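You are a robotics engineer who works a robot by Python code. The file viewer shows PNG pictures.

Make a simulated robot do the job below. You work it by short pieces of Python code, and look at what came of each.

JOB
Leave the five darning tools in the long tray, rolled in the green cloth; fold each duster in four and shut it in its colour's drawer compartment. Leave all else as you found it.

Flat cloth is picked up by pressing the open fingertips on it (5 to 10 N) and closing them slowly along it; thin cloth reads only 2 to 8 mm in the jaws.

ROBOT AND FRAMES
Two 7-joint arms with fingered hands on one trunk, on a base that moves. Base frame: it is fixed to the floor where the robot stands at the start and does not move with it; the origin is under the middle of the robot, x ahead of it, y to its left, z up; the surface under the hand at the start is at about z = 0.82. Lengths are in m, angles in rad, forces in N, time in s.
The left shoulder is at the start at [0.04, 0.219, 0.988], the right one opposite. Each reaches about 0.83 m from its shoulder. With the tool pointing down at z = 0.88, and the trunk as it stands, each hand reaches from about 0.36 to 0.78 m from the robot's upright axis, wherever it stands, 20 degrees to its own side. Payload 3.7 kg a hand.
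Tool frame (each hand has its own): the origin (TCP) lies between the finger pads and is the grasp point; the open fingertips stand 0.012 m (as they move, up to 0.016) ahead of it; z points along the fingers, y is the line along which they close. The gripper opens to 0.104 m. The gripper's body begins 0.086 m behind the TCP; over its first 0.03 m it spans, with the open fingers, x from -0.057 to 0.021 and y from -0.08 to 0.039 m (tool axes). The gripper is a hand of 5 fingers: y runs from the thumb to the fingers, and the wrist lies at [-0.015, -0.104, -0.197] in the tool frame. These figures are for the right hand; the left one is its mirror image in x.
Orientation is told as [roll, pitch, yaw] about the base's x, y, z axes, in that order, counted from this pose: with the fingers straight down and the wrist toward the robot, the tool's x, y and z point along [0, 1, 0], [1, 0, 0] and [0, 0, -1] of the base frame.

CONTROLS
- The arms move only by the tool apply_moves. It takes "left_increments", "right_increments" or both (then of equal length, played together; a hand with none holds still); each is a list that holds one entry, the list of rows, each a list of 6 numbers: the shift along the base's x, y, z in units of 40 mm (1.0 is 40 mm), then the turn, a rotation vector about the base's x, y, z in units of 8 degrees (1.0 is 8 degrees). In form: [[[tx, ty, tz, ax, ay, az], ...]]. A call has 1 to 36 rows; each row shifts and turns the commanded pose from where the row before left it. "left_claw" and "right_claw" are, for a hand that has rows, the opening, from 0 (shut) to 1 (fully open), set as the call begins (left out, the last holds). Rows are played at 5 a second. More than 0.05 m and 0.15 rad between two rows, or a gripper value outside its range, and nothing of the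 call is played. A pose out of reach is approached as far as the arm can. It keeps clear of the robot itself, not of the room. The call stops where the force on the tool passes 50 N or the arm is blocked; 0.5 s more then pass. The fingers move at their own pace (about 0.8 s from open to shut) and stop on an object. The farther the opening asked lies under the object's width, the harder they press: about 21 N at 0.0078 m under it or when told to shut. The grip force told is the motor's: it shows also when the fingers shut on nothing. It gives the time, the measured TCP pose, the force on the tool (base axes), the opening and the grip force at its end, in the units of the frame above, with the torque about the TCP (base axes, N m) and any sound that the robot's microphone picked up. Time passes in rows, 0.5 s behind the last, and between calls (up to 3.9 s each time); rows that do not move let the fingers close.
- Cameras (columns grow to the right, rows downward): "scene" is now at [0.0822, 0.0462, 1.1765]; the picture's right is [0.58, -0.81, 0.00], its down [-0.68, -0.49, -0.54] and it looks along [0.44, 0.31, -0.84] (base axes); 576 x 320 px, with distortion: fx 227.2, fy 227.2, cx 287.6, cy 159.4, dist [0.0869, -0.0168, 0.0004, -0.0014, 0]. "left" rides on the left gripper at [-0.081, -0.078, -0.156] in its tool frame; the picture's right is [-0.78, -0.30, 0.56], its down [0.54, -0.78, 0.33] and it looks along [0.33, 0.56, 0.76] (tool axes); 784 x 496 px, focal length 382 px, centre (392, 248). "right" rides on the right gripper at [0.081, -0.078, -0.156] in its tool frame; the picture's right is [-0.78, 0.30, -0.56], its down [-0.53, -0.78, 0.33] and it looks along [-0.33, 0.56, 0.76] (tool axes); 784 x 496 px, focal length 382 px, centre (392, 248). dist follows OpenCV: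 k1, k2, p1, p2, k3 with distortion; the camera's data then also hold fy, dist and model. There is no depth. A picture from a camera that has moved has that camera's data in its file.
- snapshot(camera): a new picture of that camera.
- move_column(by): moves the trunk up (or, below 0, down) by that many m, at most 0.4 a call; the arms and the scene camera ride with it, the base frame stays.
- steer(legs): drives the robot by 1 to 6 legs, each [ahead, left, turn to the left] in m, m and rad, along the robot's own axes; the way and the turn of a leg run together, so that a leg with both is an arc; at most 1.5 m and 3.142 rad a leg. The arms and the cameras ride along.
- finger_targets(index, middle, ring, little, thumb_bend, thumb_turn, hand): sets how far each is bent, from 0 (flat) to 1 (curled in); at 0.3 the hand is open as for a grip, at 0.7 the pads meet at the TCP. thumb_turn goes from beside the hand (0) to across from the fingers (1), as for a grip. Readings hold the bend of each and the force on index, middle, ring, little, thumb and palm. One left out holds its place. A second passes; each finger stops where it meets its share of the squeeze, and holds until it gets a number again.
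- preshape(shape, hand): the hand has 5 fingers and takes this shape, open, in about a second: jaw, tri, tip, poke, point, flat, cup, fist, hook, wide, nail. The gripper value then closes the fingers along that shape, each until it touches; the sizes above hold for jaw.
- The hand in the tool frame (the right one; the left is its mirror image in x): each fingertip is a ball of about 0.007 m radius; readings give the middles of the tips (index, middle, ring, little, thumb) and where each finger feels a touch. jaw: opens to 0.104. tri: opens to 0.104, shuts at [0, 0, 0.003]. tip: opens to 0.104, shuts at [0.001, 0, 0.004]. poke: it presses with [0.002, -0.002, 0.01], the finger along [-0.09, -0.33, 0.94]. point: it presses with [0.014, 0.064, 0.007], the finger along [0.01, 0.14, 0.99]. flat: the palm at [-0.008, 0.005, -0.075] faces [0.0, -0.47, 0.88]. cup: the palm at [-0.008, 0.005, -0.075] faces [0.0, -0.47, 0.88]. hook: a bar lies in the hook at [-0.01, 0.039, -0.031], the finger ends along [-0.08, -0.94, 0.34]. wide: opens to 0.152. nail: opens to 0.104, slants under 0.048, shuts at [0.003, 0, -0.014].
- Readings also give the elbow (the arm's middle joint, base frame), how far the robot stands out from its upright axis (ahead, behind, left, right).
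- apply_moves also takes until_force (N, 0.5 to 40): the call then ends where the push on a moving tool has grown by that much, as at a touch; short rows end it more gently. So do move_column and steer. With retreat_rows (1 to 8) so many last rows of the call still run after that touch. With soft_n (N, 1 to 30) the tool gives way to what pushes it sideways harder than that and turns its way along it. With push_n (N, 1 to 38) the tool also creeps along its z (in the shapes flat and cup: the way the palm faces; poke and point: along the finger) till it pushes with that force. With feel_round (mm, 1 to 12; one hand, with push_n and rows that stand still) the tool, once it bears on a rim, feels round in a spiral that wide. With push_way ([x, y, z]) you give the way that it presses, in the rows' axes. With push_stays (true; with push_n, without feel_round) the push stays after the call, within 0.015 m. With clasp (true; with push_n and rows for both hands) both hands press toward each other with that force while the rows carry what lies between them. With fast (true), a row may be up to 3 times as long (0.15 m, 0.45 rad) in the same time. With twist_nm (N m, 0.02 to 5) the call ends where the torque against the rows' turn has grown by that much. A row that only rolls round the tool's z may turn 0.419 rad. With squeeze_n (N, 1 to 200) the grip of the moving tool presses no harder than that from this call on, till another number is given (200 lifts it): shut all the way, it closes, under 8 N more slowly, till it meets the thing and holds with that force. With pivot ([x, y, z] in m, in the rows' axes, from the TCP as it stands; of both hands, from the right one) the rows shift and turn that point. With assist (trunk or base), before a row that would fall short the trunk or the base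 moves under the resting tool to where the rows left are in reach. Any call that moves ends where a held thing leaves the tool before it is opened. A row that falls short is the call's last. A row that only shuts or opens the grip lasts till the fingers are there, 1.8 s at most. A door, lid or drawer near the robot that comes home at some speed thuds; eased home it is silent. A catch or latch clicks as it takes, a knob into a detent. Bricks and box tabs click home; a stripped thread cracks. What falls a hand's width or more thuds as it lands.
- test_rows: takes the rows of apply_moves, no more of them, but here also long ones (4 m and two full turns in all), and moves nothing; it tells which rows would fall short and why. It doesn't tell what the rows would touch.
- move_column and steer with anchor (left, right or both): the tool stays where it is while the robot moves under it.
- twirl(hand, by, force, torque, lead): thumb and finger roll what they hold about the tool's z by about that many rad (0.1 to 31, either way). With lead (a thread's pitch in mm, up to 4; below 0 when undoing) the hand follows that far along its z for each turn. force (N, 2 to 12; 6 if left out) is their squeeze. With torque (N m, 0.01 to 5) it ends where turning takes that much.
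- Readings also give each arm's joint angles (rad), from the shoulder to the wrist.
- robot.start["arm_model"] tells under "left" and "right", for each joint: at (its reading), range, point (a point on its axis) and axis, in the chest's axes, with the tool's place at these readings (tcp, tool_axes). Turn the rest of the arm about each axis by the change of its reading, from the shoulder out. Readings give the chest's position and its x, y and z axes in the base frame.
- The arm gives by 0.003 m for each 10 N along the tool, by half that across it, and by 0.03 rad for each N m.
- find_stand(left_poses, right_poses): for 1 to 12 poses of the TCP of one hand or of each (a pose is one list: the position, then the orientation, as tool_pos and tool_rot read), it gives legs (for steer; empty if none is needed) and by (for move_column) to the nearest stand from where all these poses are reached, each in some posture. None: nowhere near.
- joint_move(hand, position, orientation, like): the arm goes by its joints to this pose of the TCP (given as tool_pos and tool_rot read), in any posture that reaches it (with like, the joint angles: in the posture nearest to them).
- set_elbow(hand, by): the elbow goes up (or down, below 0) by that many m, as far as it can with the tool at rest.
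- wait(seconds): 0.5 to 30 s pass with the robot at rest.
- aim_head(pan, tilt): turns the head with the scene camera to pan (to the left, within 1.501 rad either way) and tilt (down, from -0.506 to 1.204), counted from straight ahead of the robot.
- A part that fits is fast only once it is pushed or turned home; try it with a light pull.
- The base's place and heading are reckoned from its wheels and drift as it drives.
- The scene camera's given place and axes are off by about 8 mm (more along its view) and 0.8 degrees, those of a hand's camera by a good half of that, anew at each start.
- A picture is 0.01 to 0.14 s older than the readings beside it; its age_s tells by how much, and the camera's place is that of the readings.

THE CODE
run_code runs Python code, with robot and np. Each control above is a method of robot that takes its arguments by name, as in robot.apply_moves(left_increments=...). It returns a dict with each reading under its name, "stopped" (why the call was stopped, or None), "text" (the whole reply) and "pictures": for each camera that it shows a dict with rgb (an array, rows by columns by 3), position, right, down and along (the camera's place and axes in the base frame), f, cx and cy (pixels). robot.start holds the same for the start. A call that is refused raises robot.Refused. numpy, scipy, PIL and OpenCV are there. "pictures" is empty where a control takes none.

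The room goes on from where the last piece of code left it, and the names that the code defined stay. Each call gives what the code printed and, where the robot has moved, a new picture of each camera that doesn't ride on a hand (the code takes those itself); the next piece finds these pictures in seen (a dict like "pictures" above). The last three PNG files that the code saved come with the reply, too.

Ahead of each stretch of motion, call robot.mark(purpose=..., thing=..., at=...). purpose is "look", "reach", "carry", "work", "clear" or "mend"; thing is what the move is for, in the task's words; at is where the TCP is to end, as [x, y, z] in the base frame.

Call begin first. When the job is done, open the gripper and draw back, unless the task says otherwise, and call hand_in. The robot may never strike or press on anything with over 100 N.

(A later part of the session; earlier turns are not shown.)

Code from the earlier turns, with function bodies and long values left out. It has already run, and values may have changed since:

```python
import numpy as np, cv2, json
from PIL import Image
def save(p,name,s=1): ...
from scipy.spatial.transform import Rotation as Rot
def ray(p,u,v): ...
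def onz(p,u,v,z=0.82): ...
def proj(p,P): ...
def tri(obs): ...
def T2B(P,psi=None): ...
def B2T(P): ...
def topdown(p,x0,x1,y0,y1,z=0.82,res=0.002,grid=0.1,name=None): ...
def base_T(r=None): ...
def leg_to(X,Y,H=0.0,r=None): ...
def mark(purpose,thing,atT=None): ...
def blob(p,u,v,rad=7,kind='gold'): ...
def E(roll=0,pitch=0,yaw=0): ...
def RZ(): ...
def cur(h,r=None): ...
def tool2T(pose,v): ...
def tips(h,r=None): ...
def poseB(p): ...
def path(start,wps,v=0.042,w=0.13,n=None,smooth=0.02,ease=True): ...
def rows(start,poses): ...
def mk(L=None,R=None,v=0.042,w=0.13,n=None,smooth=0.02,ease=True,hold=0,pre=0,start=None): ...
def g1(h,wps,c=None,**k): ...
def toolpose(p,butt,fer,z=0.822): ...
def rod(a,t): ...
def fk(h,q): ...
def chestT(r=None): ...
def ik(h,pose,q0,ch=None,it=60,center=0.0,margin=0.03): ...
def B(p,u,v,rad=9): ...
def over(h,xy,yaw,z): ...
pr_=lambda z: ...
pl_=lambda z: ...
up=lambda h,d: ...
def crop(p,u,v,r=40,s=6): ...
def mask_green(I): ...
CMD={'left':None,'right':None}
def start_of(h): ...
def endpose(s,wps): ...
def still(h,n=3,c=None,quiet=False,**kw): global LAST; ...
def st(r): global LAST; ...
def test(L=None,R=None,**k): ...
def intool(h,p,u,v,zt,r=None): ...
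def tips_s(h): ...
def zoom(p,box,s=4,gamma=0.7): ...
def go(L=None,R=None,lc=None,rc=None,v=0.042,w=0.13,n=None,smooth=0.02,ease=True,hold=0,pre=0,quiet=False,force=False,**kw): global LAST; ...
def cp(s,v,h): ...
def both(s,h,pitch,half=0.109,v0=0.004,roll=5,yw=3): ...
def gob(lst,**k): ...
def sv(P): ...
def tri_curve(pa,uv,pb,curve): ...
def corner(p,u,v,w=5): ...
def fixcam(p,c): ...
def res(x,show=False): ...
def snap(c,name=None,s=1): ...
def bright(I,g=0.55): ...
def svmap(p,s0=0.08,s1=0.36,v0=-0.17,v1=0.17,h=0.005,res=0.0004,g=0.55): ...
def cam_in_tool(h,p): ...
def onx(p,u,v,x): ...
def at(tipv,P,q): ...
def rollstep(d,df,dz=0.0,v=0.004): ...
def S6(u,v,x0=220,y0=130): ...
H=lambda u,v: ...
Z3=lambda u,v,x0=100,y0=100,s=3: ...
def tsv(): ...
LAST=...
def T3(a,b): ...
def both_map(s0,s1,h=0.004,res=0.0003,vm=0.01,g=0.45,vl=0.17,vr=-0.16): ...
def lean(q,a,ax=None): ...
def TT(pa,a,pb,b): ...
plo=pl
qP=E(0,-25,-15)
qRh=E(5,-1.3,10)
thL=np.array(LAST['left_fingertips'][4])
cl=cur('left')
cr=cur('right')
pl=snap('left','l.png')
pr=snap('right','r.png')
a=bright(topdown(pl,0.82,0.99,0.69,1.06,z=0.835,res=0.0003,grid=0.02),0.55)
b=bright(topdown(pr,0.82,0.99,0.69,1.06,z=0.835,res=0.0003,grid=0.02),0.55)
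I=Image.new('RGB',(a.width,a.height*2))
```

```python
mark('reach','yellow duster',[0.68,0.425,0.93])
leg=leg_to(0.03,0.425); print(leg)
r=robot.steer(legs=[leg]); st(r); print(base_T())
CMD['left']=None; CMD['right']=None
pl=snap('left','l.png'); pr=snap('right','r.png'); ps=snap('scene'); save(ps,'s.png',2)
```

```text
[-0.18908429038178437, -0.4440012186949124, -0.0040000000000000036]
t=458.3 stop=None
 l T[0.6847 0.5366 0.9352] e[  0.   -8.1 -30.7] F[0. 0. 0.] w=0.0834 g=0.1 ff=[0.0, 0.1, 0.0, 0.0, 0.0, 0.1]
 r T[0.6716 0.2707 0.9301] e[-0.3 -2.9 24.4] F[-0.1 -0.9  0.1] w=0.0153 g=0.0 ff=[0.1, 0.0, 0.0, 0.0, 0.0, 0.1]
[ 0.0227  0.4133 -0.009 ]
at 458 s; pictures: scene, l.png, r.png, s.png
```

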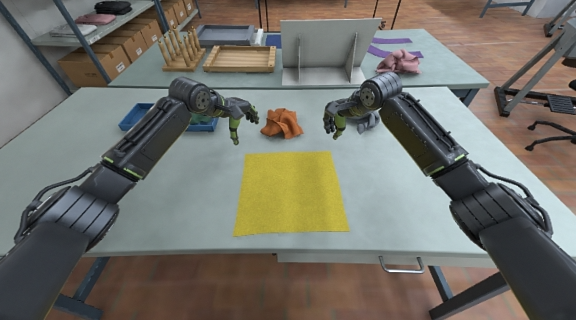

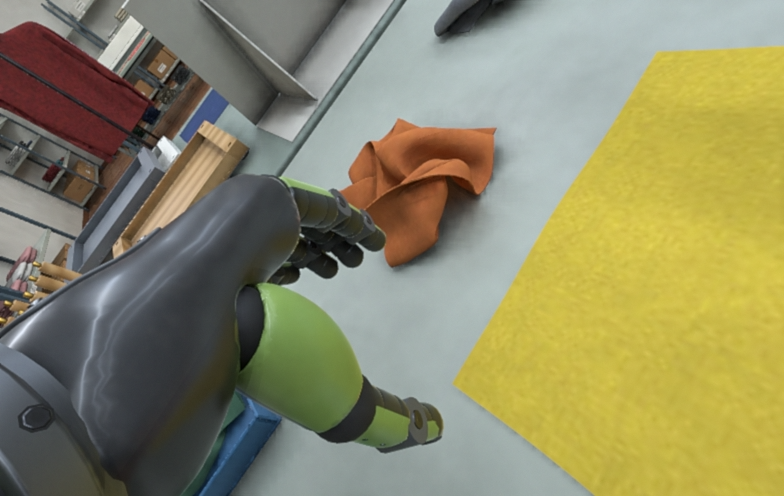

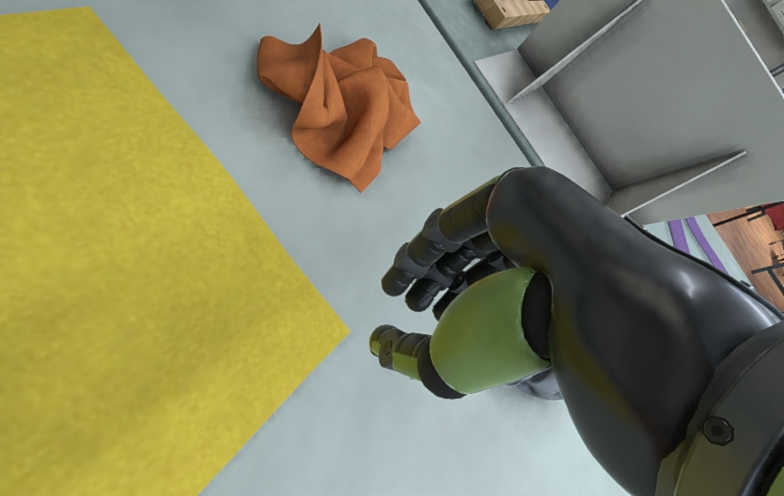

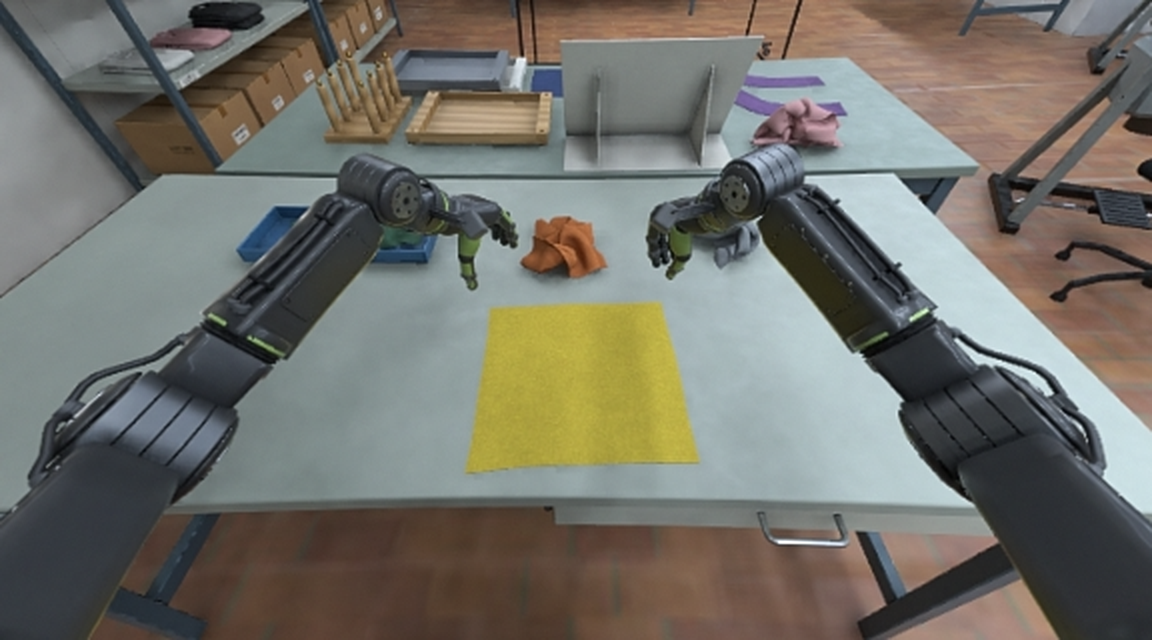

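```python
zoom(pr,(240,10,440,210),5,0.7).save('a.png')
zoom(ps,(260,240,520,300),5,0.6).save('b.png')
print('FL',TT(pl,(454,383),pr,(116,7)),'FR',TT(pl,(657,52),pr,(350,331)))
for n,u in (('NL',(233.5,236)),('NR',(349.5,231)),('FL',(245.5,154.5)),('FR',(330.5,151.5))): print(n,np.round(B2T(onz(ps,*u,0.821)),4))
print('orange',TT(pl,(398,118),pr,(421,123)),TT(pl,(496,128),pr,(361,192)))
topdown(ps,0.25,0.80,-0.3,0.7,z=0.82,res=0.001,grid=0.05,name='c.png')
```

```text
FL (array([0.7118, 0.5595, 0.8148]), np.float64(0.008)) FR (array([0.7099, 0.2583, 0.8183]), np.float64(0.0006))
NL [0.4012 0.5498 0.821 ]
NR [0.4128 0.2546 0.821 ]
FL [0.6936 0.5568 0.821 ]
FR [0.7068 0.2621 0.821 ]
orange (array([0.9162, 0.3725, 0.8472]), np.float64(0.0004)) (array([0.8101, 0.3466, 0.818 ]), np.float64(0.0003))
at 458 s; pictures: a.png, b.png, c.png
```

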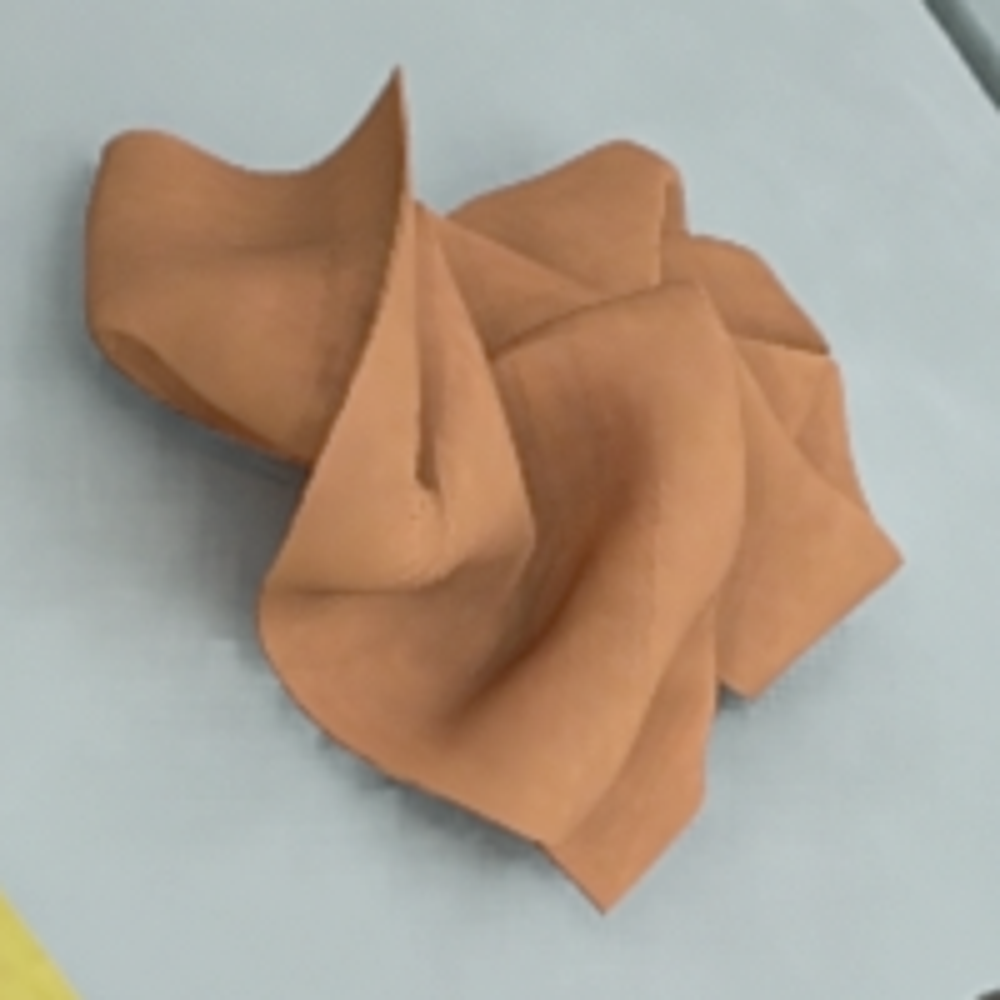

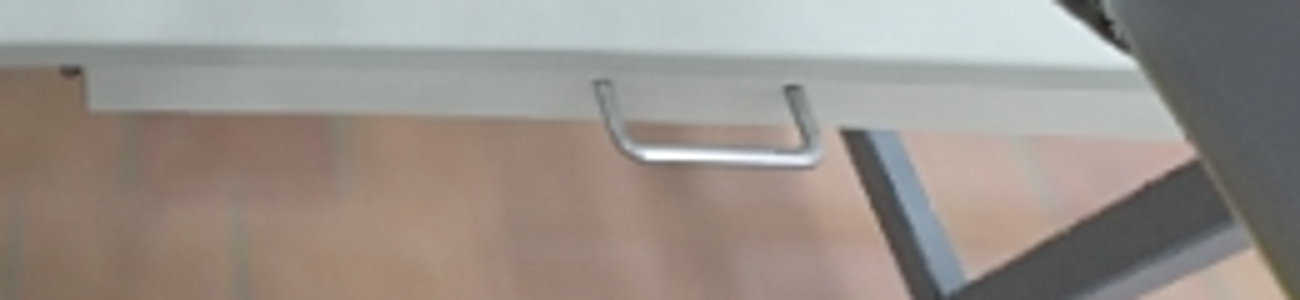

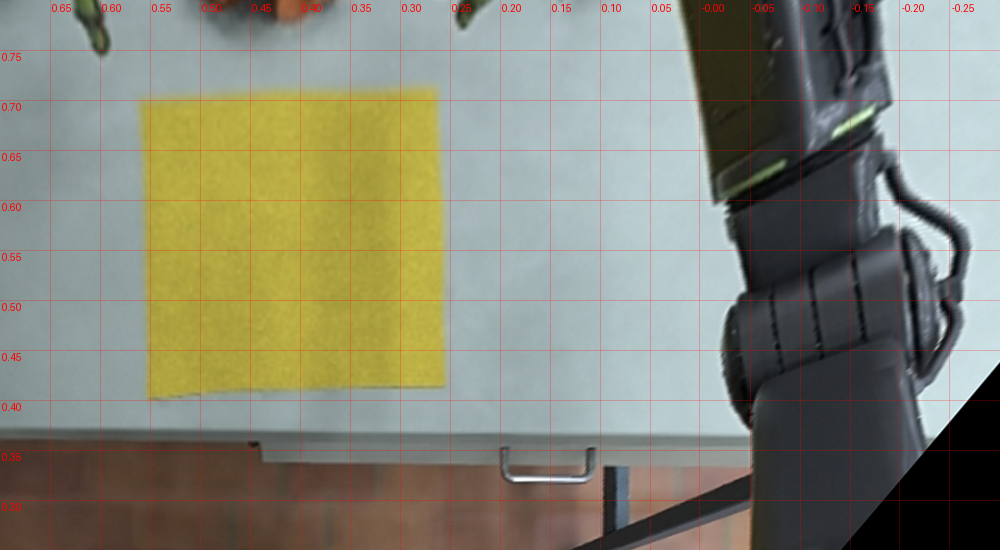

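```python
ps0=ps
mark('reach','drawer',[0.28,0.16,0.79])
leg=leg_to(-0.11,0.42); print(leg)
r=robot.steer(legs=[leg]); st(r); print(base_T())
CMD['left']=None; CMD['right']=None
pl=snap('left','l.png'); pr=snap('right'); ps=snap('scene')
zoom(ps,(260,170,520,250),5,0.6).save('b.png'); save(ps,'s.png',2)
```

```text
[-0.13274139776854432, 0.006141602617540584, 0.009000000000000008]
t=460.2 stop=None
 l T[0.5491 0.5507 0.9343] e[ -0.1  -8.1 -30. ] F[-0.4  0.1  0. ] w=0.0834 g=0.1 ff=[0.1, 0.1, 0.0, 0.0, 0.0, 0.0]
 r T[0.5391 0.2841 0.9317] e[-0.3 -2.9 24.8] F[ 0.2 -0.3 -0.3] w=0.0153 g=0.1 ff=[0.1, 0.1, 0.0, 0.0, 0.0, 0.0]
[-0.111   0.4248  0.003 ]
at 460 s; pictures: scene, l.png, b.png, s.png
```

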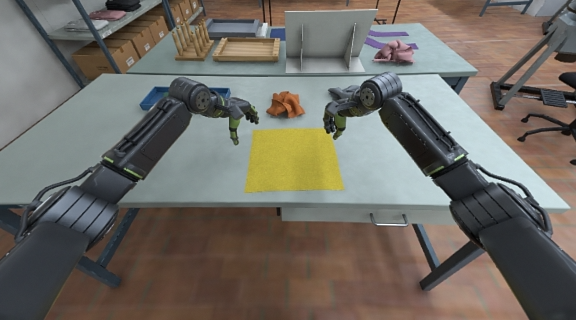

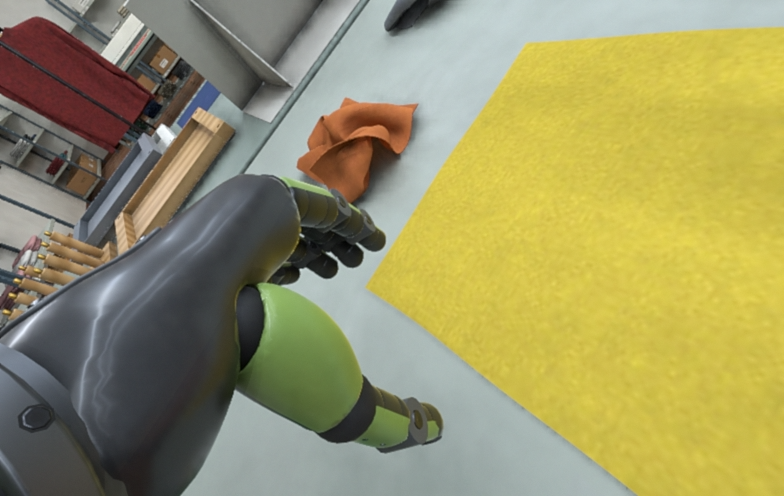

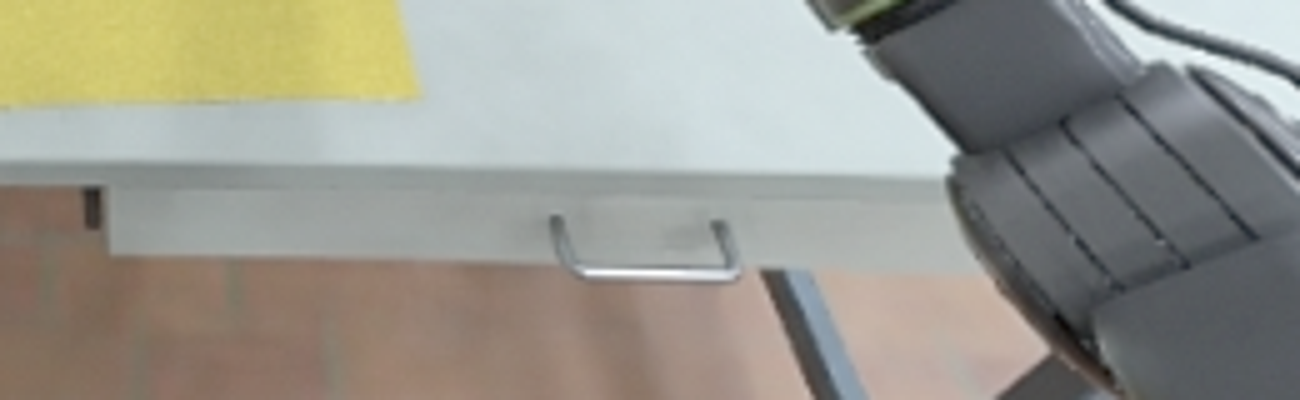

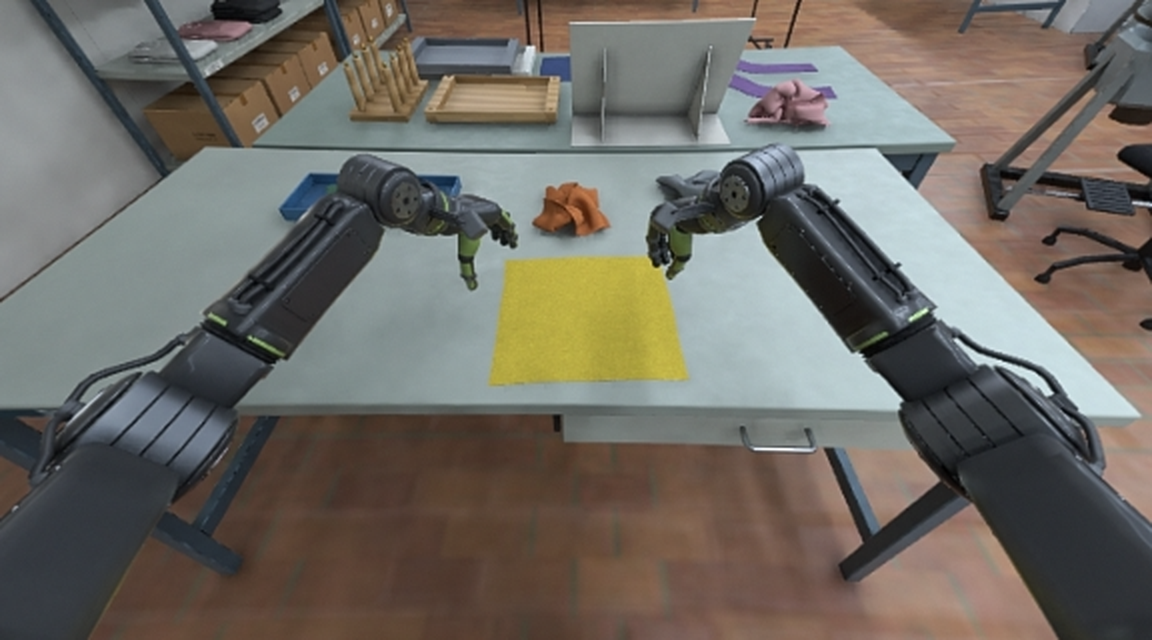

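```python
for n,a,b in (('post L',(260+602/5,240+83/5),(260+557/5,170+217/5)),('post R',(260+793/5,240+89/5),(260+718/5,170+224/5)),('bar L',(260+640/5,240+155/5),(260+585/5,170+273/5)),('bar R',(260+810/5,240+160/5),(260+732/5,170+275/5)),('front BL',(260+89/5,240+110/5),(260+110/5,170+254/5)),('duster NR',(349.5,231),(260+421/5,170+99/5))):
    print(n,TT(ps0,a,ps,b))
print(np.round(B2T(onz(ps,370,204,0.8195)),4))
def simpath(h,poses,q0=None,ch=None,n=8):
    q=np.array(LAST[h+'_joint angles'] if q0 is None else q0); p0=cur(h)
    for P in poses:
        for t in np.linspace(0,1,n+1)[1:]:
            pp=(p0[0]+(P[0]-p0[0])*t,Rot.from_rotvec((P[1]*p0[1].inv()).as_rotvec()*t)*p0[1])
            q,e,pts=ik(h,pp,q,ch,it=14)
        print(np.round(P[0],3),np.round(q,2),round(e,4),'elbow',np.round(pts[3],2)); p0=P
    return q
print(LAST['right_joint angles'])
simpath('right',[(np.array([0.34,0.2,0.90]),E(0,-35,10)),(np.array([0.27,0.15,0.80]),E(0,-65,0)),(np.array([0.335,0.15,0.76]),E(0,-65,0)),(np.array([0.2,0.15,0.76]),E(0,-65,0)),(np.array([0.03,0.15,0.76]),E(0,-65,0))]);
```

```text
post L (array([0.3865, 0.1589, 0.7289]), np.float64(0.0003))
post R (array([0.3879, 0.0559, 0.7223]), np.float64(0.001))
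bar L (array([0.3536, 0.1475, 0.7196]), np.float64(0.0005))
bar R (array([0.3514, 0.0627, 0.7248]), np.float64(0.0))
front BL (array([0.3975, 0.4434, 0.6572]), np.float64(0.0004))
duster NR (array([0.4203, 0.2509, 0.8061]), np.float64(0.0006))
[0.3619 0.192  0.8195]
[1.044, 0.408, -0.744, 1.293, 0.813, -1.241, 0.115]
[0.34 0.2  0.9 ] [-0.1   0.9  -0.33  2.33 -0.09 -0.77  0.92] 0.0 elbow [-0.07 -0.04  0.96]
[0.27 0.15 0.8 ] [-0.5  -0.19  0.4   1.84 -0.74  0.64  0.76] 0.0 elbow [-0.2   0.25  0.88]
[0.335 0.15  0.76 ] [-0.3  -0.07  0.3   1.56 -0.52  0.61  0.53] 0.0 elbow [-0.15  0.22  0.86]
[0.2  0.15 0.76] [-0.68 -0.07  0.28  1.73 -0.32  0.79  0.41] 0.0 elbow [-0.25  0.22  0.91]
[0.03 0.15 0.76] [-1.04 -0.09  0.3   1.66 -0.18  1.2   0.33] 0.0 elbow [-0.33  0.22  0.99]
at 460 s; pictures: none, as the robot has not moved
```

```python
qH=E(0,-65,0)
mark('reach','drawer',[0.345,0.125,0.735])
r=go(R=[(np.array([0.40,0.20,0.905]),E(0,-25,14)),(np.array([0.30,0.145,0.85]),E(0,-52,4)),(np.array([0.275,0.125,0.765]),qH)],rc=0.45,v=0.04,w=0.14,smooth=0.04)
print(LAST['right_joint angles'])
pr=snap('right','r.png'); ps=snap('scene')
```

```text
t=463.0 stop=None
 l T[0.5491 0.5506 0.9344] e[ -0.1  -8.1 -30. ] F[-0.2 -0.7 -0.7] w=0.0834 g=0.1 ff=[0.0, 0.1, 0.0, 0.0, 0.0, 0.0]
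 r T[0.2761 0.1232 0.7639] e[ -0.6 -65.2   0.6] F[-0.3 -0.1 -0.7] w=0.0455 g=0.0 ff=[0.0, 0.1, 0.0, 0.0, 0.0, 0.0]
[-0.464, -0.028, 0.339, 1.651, -0.447, 0.681, 0.546]
at 463 s; pictures: scene, r.png
```

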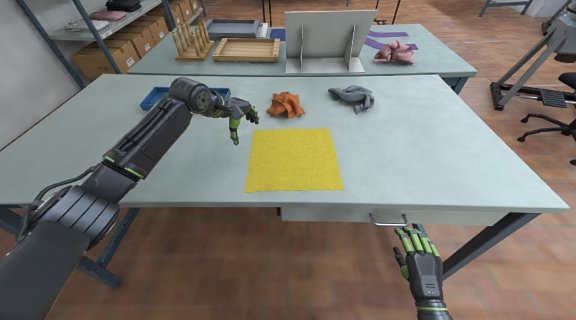

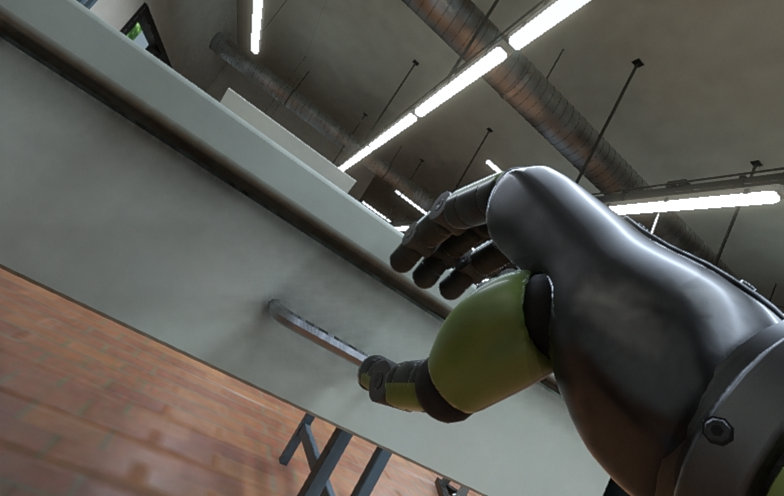

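```python
zoom(pr,(240,270,420,400),6,0.5).save('a.png'); zoom(ps,(350,195,450,265),10,0.7).save('b.png')
print('post L',TT(pr,(272,305),ps,(260+557/5,170+217/5)))
for uv in ((300,325),(330,343),(355,358)):
    print(uv,tri_curve(pr,uv,ps,[(260+570/5,170+272/5),(260+735/5,170+275/5)]))
print(np.round(tips('right'),4)); print(np.round(proj(ps,T2B(tips('right'))),1))
# table edge from the hand camera against the scene camera
print(tri_curve(pr,(200,88),ps,[(250,201.5),(400,204.5)]), tri_curve(pr,(200,130),ps,[(250,206),(400,209)]))
```

```text
post L (array([0.3873, 0.1579, 0.7265]), np.float64(0.0006))
(300, 325) (array([0.3489, 0.1429, 0.7276]), 0.0)
(330, 343) (array([0.3495, 0.1189, 0.7268]), 0.0001)
(355, 358) (array([0.3499, 0.0977, 0.726 ]), 0.0001)
[[0.2918 0.129  0.7889]
 [0.2918 0.1124 0.789 ]
 [0.2901 0.0953 0.7918]
 [0.2799 0.0799 0.7995]
 [0.2657 0.1236 0.7337]]
[[397.8 233.1]
 [404.2 233.2]
 [411.5 233.5]
 [420.4 236.1]
 [396.4 251.7]]
(array([0.3627, 0.2712, 0.8191]), 0.0005) (array([0.3614, 0.2572, 0.7976]), 0.0003)
at 463 s; pictures: a.png, b.png
```

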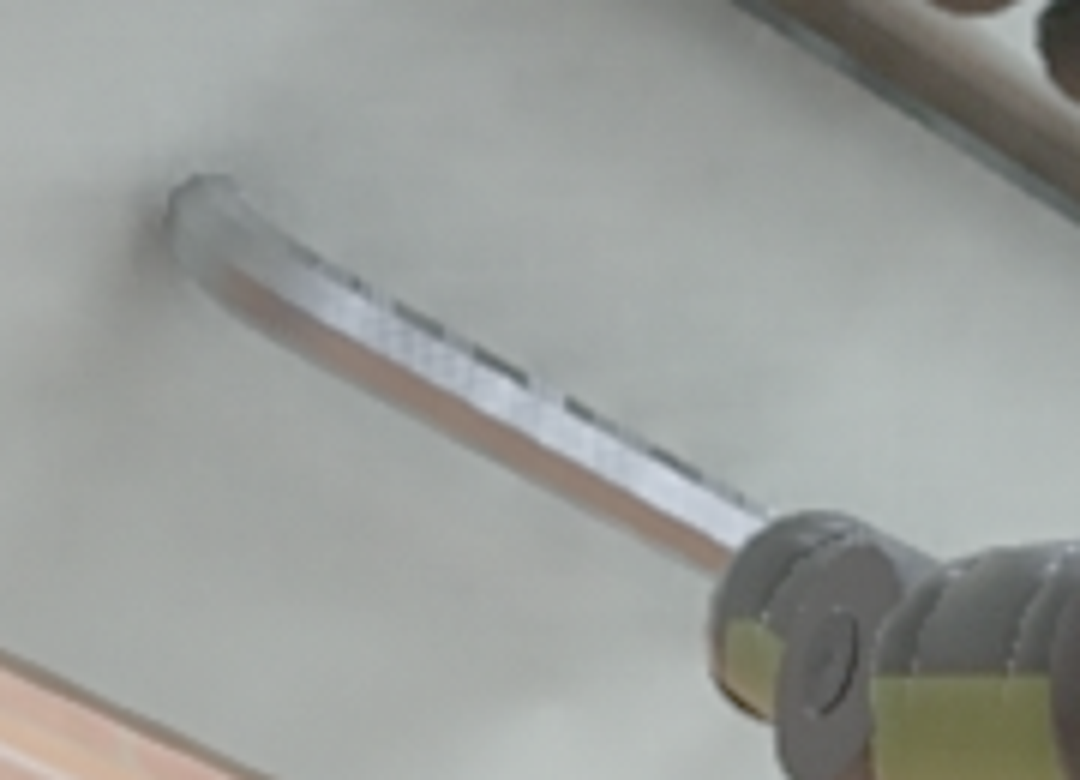

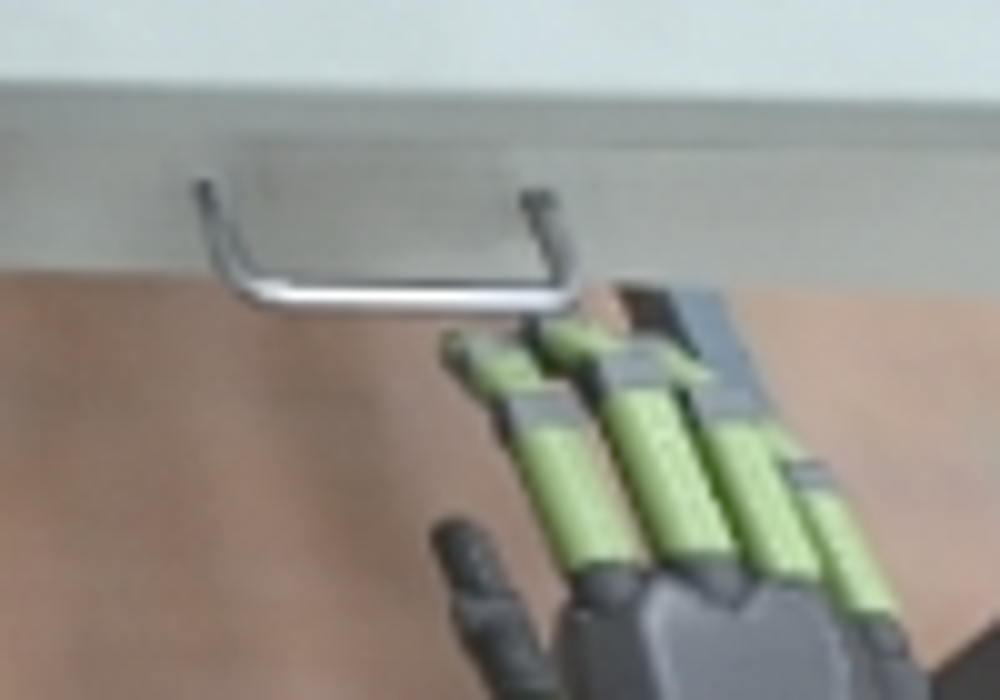

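```python
mark('reach','drawer',[0.349,0.122,0.7245])
r=go(R=[(np.array([0.31,0.122,0.735]),qH),(np.array([0.349,0.122,0.7245]),qH)],v=0.02,quiet=True)
print(np.round(B2T(LAST['right_ft_force']),1))
r=still('right',4,c=0.0,squeeze_n=20); print(np.round(tips('right'),4))
mark('work','drawer',[0.10,0.122,0.7245])
CMD['right']=None; cr=cur('right')
r=go(R=[(cr[0]+[-0.03,0,0],cr[1])],v=0.01,until_force=25)
pr=snap('right','r.png')
```

```text
[ 0.3 -0.8  0.2]
t=467.7 stop=None
 l T[0.5492 0.551  0.9342] e[ -0.1  -8.1 -30. ] F[0.2 0.  0. ] w=0.0834 g=0.0 ff=[0.0, 0.0, 0.1, 0.1, 0.0, 0.0]
 r T[0.3501 0.1216 0.7226] e[ -0.6 -64.8   0.7] F[1.3 0.  0.7] w=0.0002 g=20.1 ff=[4.0, 0.1, 1.3, 3.6, 20.5, 0.0]
[[0.356  0.1235 0.7249]
 [0.3515 0.1107 0.7217]
 [0.3508 0.0948 0.7266]
 [0.3427 0.0793 0.7355]
 [0.3502 0.1207 0.7174]]
t=469.4 stop=None
 l T[0.5491 0.5506 0.9344] e[ -0.1  -8.1 -30. ] F[ 0.5 -0.3 -0.7] w=0.0834 g=0.1 ff=[0.0, 0.0, 0.0, 0.0, 0.1, 0.0]
 r T[0.3203 0.1202 0.7233] e[ -0.7 -65.    0.9] F[ 3.  -0.7  2.9] w=0.0002 g=20.1 ff=[14.8, 0.0, 1.0, 5.9, 19.0, 0.0]
at 469 s; pictures: scene, r.png
```

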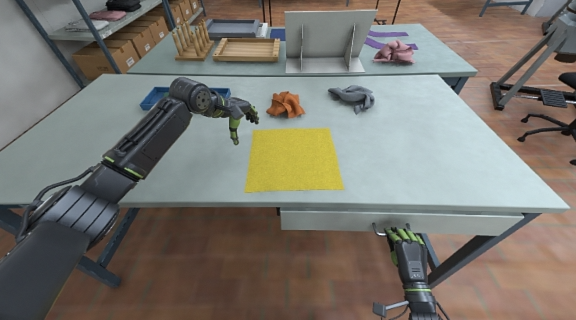

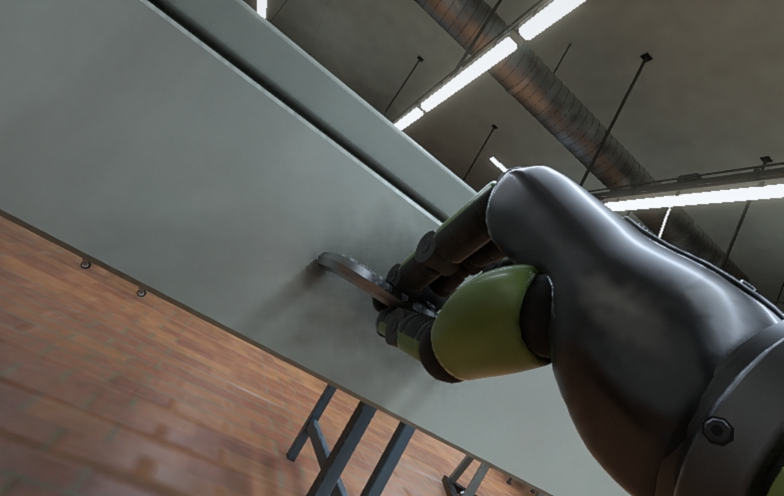

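```python
cr=cur('right'); CMD['right']=None
r=go(R=[(cr[0]+[-0.20,0,0],cr[1])],v=0.022,soft_n=6)
print(LAST['right_joint angles'])
ps=snap('scene'); save(ps,'s.png',2)
```

```text
t=472.2 stop=None
 l T[0.5484 0.5531 0.935 ] e[ -0.2  -8.2 -30. ] F[0.1 0.7 0. ] w=0.0834 g=0.1 ff=[0.0, 0.0, 0.0, 0.1, 0.0, 0.0]
 r T[0.1187 0.1255 0.722 ] e[ -0.6 -65.1   0.6] F[3.5 5.2 1.2] w=0.0002 g=20.2 ff=[14.7, 0.0, 0.9, 4.4, 18.6, 0.0]
[-0.749, -0.079, 0.405, 1.536, -0.33, 1.079, 0.454]
at 472 s; pictures: scene, s.png
```

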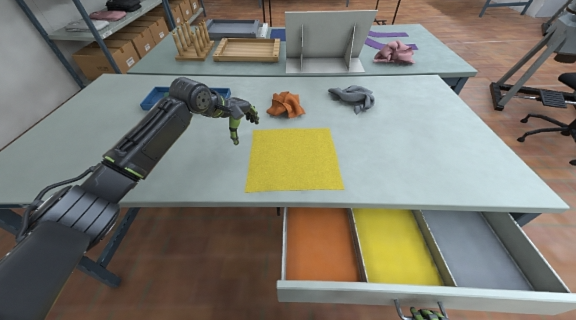

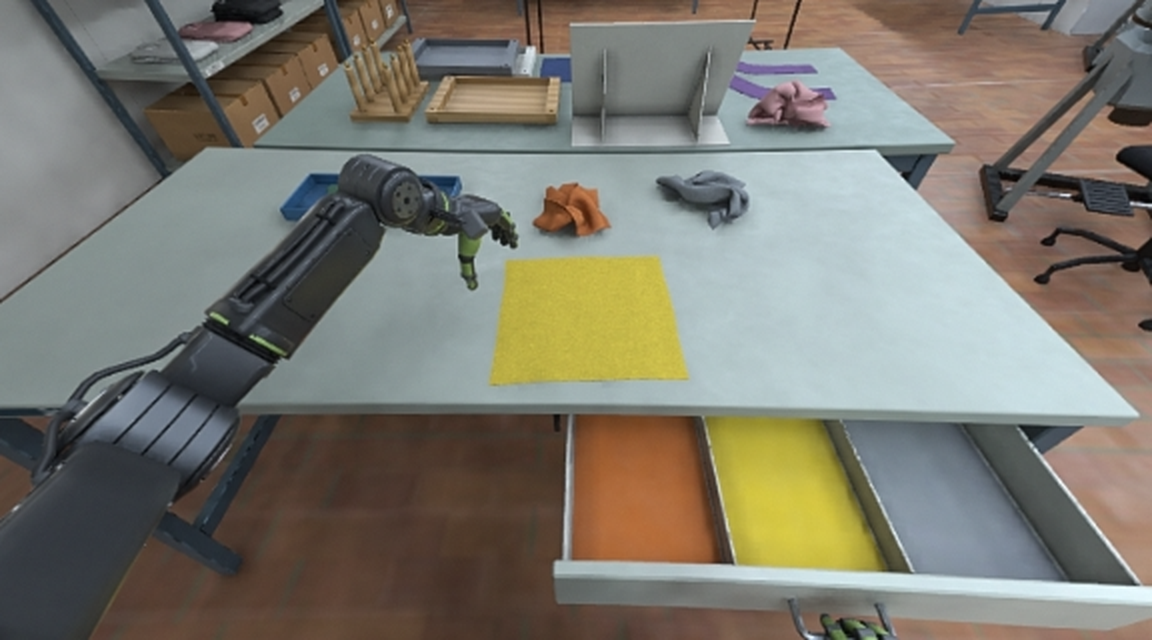

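```python
mark('look','drawer')
r=robot.aim_head(pan=-0.15,tilt=1.05); st(r)
ps=snap('scene'); save(ps,'s.png',2)
bright(topdown(ps,0.0,0.50,-0.3,0.55,z=0.665,res=0.0008,grid=0.05),0.8).save('a.png')
bright(topdown(ps,-0.1,0.45,-0.3,0.65,z=0.79,res=0.0008,grid=0.05),0.8).save('b.png')
```

```text
t=473.4 stop=None
 l T[0.5485 0.5532 0.935 ] e[ -0.2  -8.2 -30. ] F[0.2 0.5 0. ] w=0.0834 g=0.1 ff=[0.0, 0.0, 0.0, 0.1, 0.0, 0.0]
 r T[0.1185 0.1255 0.722 ] e[ -0.6 -65.1   0.6] F[2.7 6.5 1.3] w=0.0002 g=20.3 ff=[14.7, 0.1, 1.0, 4.4, 18.6, 0.0]
at 473 s; pictures: scene, s.png, a.png, b.png
```

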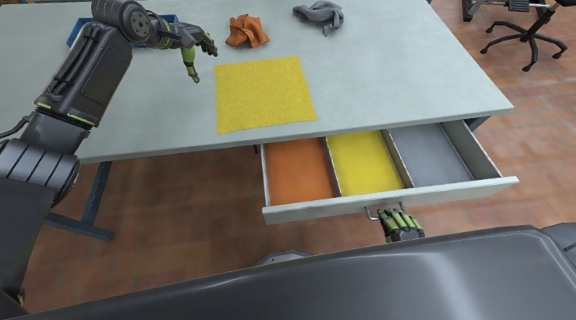

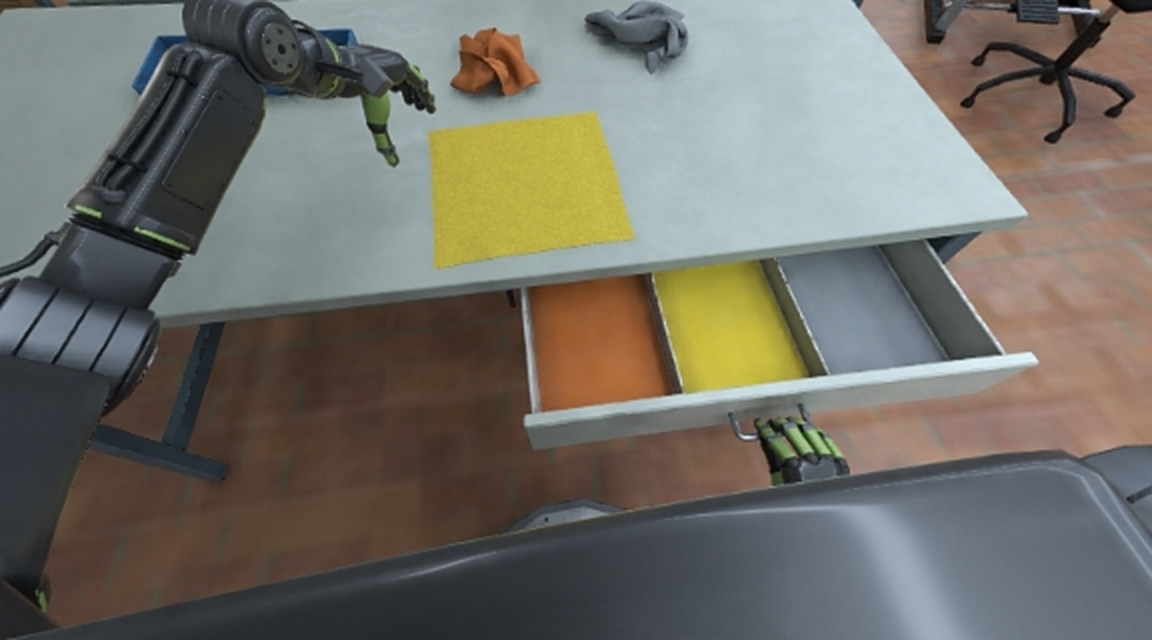

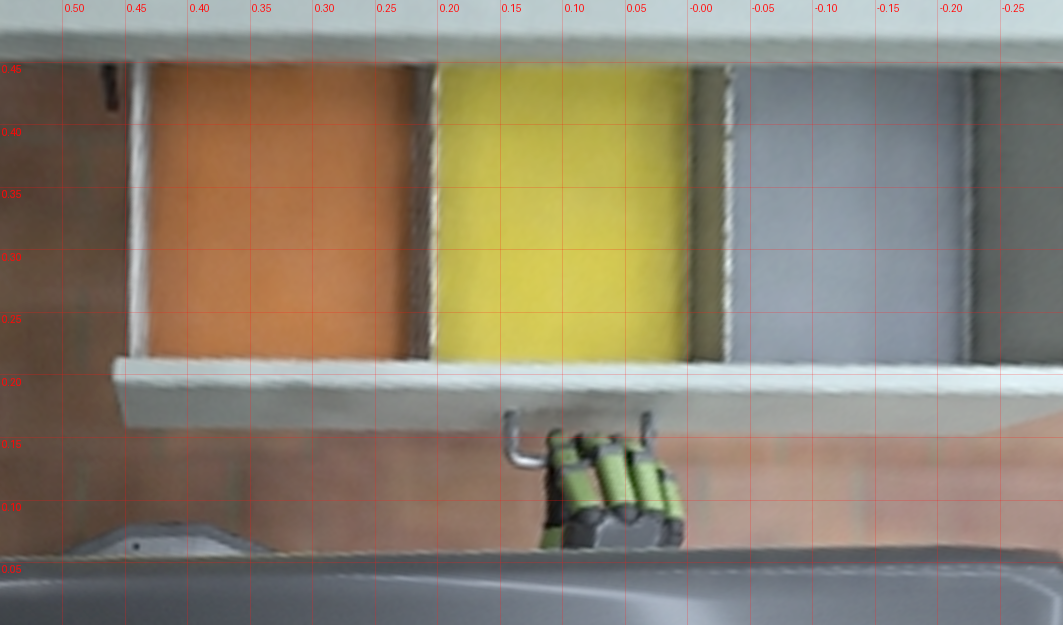

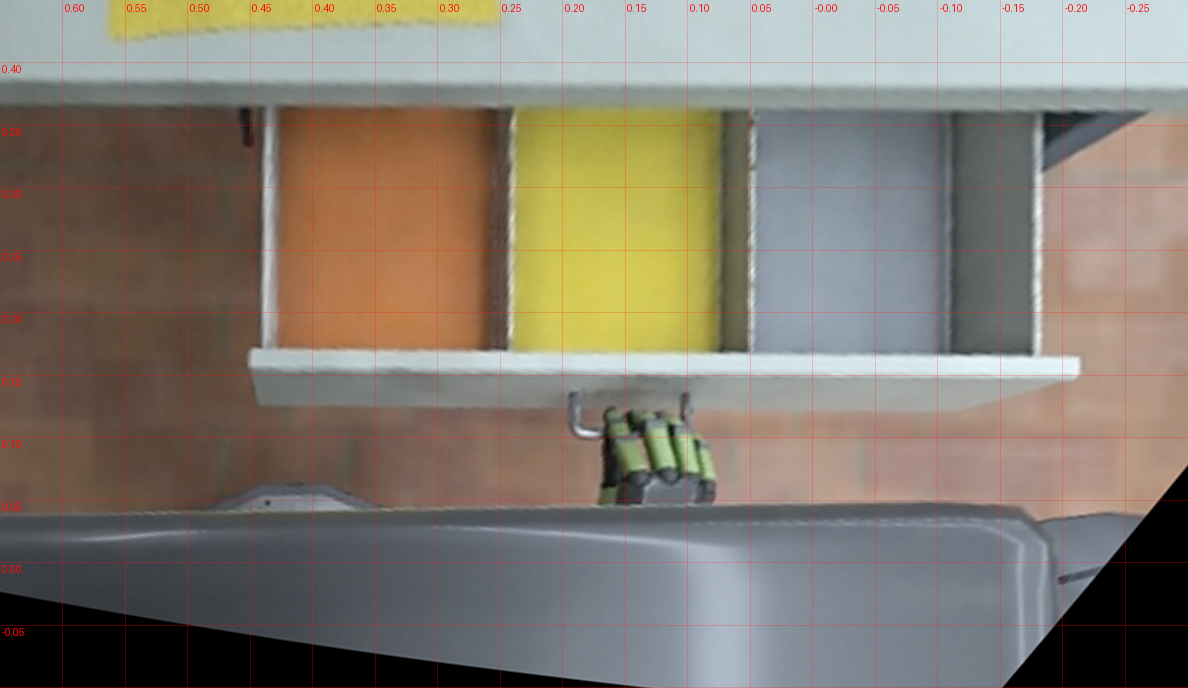

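```python
ps=snap('scene','s.png'); pl=snap('left','l.png'); pr=snap('right','r.png')
```

```text
at 473 s; pictures: s.png, l.png, r.png
```

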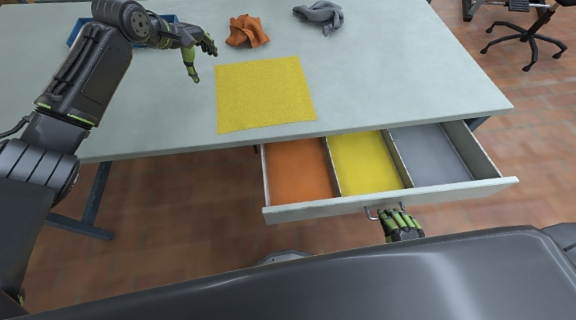

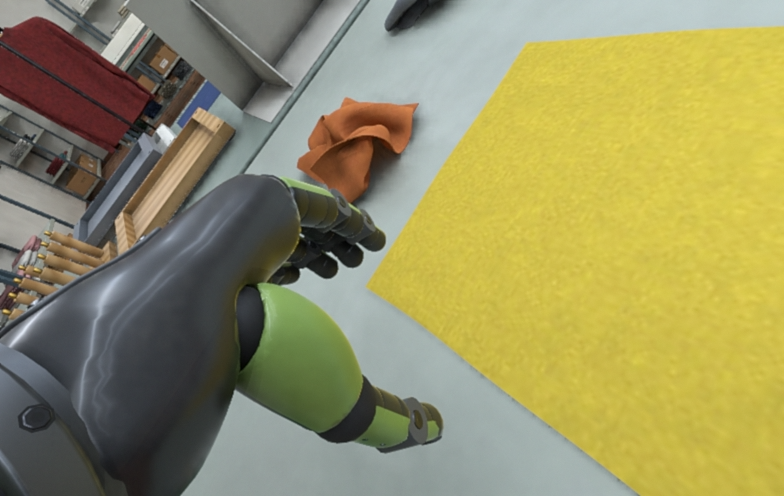

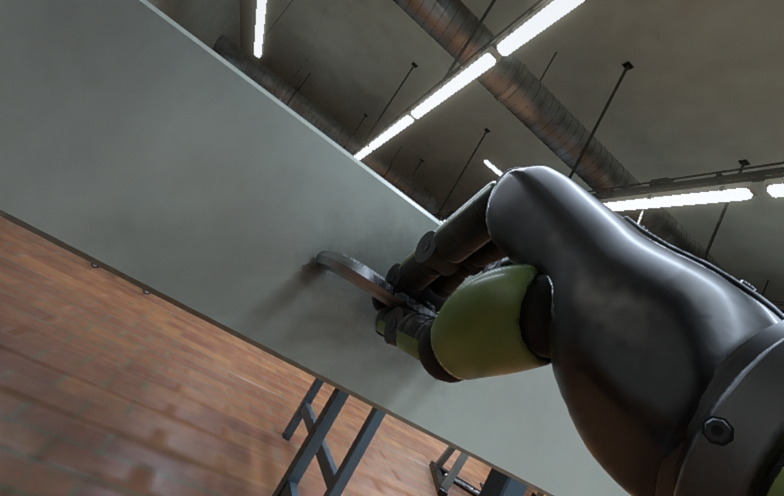

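```python
print(LAST['text'])
p,q=cur('right')
tgt=p+np.array([-0.08,0.001,0])
print(simpath('right',[(tgt,q)]))
CMD['right']=None
a=mk(None,[(tgt,q)],0.02,0.1,None,0.02,True,0,0,{'right':start_of('right')})
print(robot.test_rows(**a)['text'])
```

```text
time_s: 473.4
left_tool_pos: [0.2767, 0.7282, 0.935]
left_tool_rot: [-0.003, -0.143, -0.106]
left_ft_force: [0.0, 0.6, 0.0]
left_ft_torque: [0.02, -0.02, -0.02]
left_gripper_width: 0.0834
left_grip_force: 0.1
left_shape: jaw
left_bend: [0.38, 0.38, 0.38, 0.39, 0.38, 0.99]
left_finger forces: [0.0, 0.0, 0.0, 0.1, 0.0, 0.0]
left_fingertips: [[-0.0063, 0.0488, 0.0037], [0.0118, 0.0488, 0.004], [0.0273, 0.0498, -0.0005], [0.0428, 0.0497, -0.0148], [0.0003, -0.0494, 0.0029]]
left_joint angles: [1.065, 0.428, -0.798, 1.255, 0.925, -1.094, 0.016]
left_elbow: [-0.135, 0.7715, 1.0374]
right_tool_pos: [0.0574, 0.1628, 0.722]
right_tool_rot: [-0.011, -1.136, 0.429]
right_ft_force: [-0.2, 7.0, 1.3]
right_ft_torque: [-0.16, -0.01, 0.0]
right_gripper_width: 0.0002
right_grip_force: 20.3
right_shape: jaw
right_bend: [0.69, 0.72, 0.71, 0.7, 0.7, 1.0]
right_finger forces: [14.7, 0.1, 1.0, 4.4, 18.6, 0.0]
right_fingertips: [[0.0072, 0.0035, 0.0052], [-0.0109, -0.0003, 0.0016], [-0.0272, 0.0028, -0.0009], [-0.0425, 0.0078, -0.0116], [0.0018, -0.0045, 0.0014]]
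right_touch: [[0.0076, 0.0057, -0.0103], -, [-0.0282, 0.0019, -0.0073], [-0.0412, 0.0042, -0.0117], [0.0012, -0.0042, -0.0058]]
right_joint angles: [-0.749, -0.079, 0.405, 1.536, -0.33, 1.079, 0.454]
right_elbow: [-0.338, 0.0887, 0.924]
trunk travel left (down, up): [-0.405, 0.066]
robot x, y, heading: [-0.2738, 0.3432, 0.421]
stands out: [0.734, 0.341, 0.418, 0.362]
chest position: [-0.2732, 0.3431, 1.1676]
chest axes: [[0.9129, 0.4082, -0.0009], [-0.4082, 0.9129, -0.0011], [0.0004, 0.0013, 1.0]]
head pan, tilt: [-0.152, 1.049]
[0.039 0.126 0.722] [-0.9  -0.07  0.39  1.47 -0.24  1.27  0.39] 0.0 elbow [-0.31  0.22  0.96]
[-0.8979 -0.0661  0.3896  1.4673 -0.2365  1.27    0.3911]
every row is in reach
right fingertips at the last pose, as now bent (base frame): [[-0.012, 0.137, 0.724], [-0.009, 0.12, 0.722], [-0.003, 0.104, 0.726], [-0.004, 0.087, 0.735], [-0.015, 0.129, 0.717]]
at 473 s; pictures: scene
```

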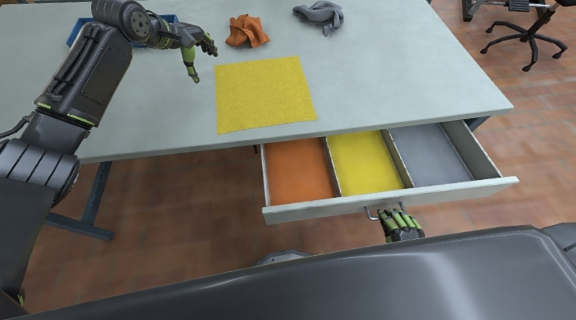

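```python
tgt=p+np.array([-0.075,0.002,0])
mark('work','drawer',tgt)
r=go(R=[(tgt,q)],v=0.02,until_force=9)
```

```text
t=476.9 stop=None
 l T[0.5482 0.553  0.9352] e[ -0.1  -8.2 -30. ] F[-0.3  0.3 -1. ] w=0.0834 g=0.0 ff=[0.0, 0.1, 0.0, 0.1, 0.0, 0.0]
 r T[0.0433 0.1252 0.7241] e[ -0.5 -65.1   0.5] F[3.  6.4 1.4] w=0.0002 g=20.4 ff=[8.7, 0.1, 0.9, 3.9, 18.2, 0.0]
at 477 s; pictures: scene
```

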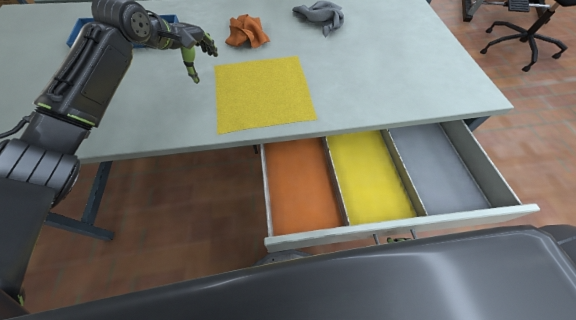

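```python
ps=snap('scene'); pl=snap('left')
a=topdown(ps,0.0,1.05,-0.3,0.7,0.821,0.0015,0.1)
b=topdown(pl,0.35,1.05,0.0,0.7,0.821,0.001,0.1)
a.save('a.png'); b.save('b.png')
topdown(ps,0.0,0.5,-0.3,0.55,0.667,0.001,0.05,'c.png')
```

```text
at 477 s; pictures: a.png, b.png, c.png
```

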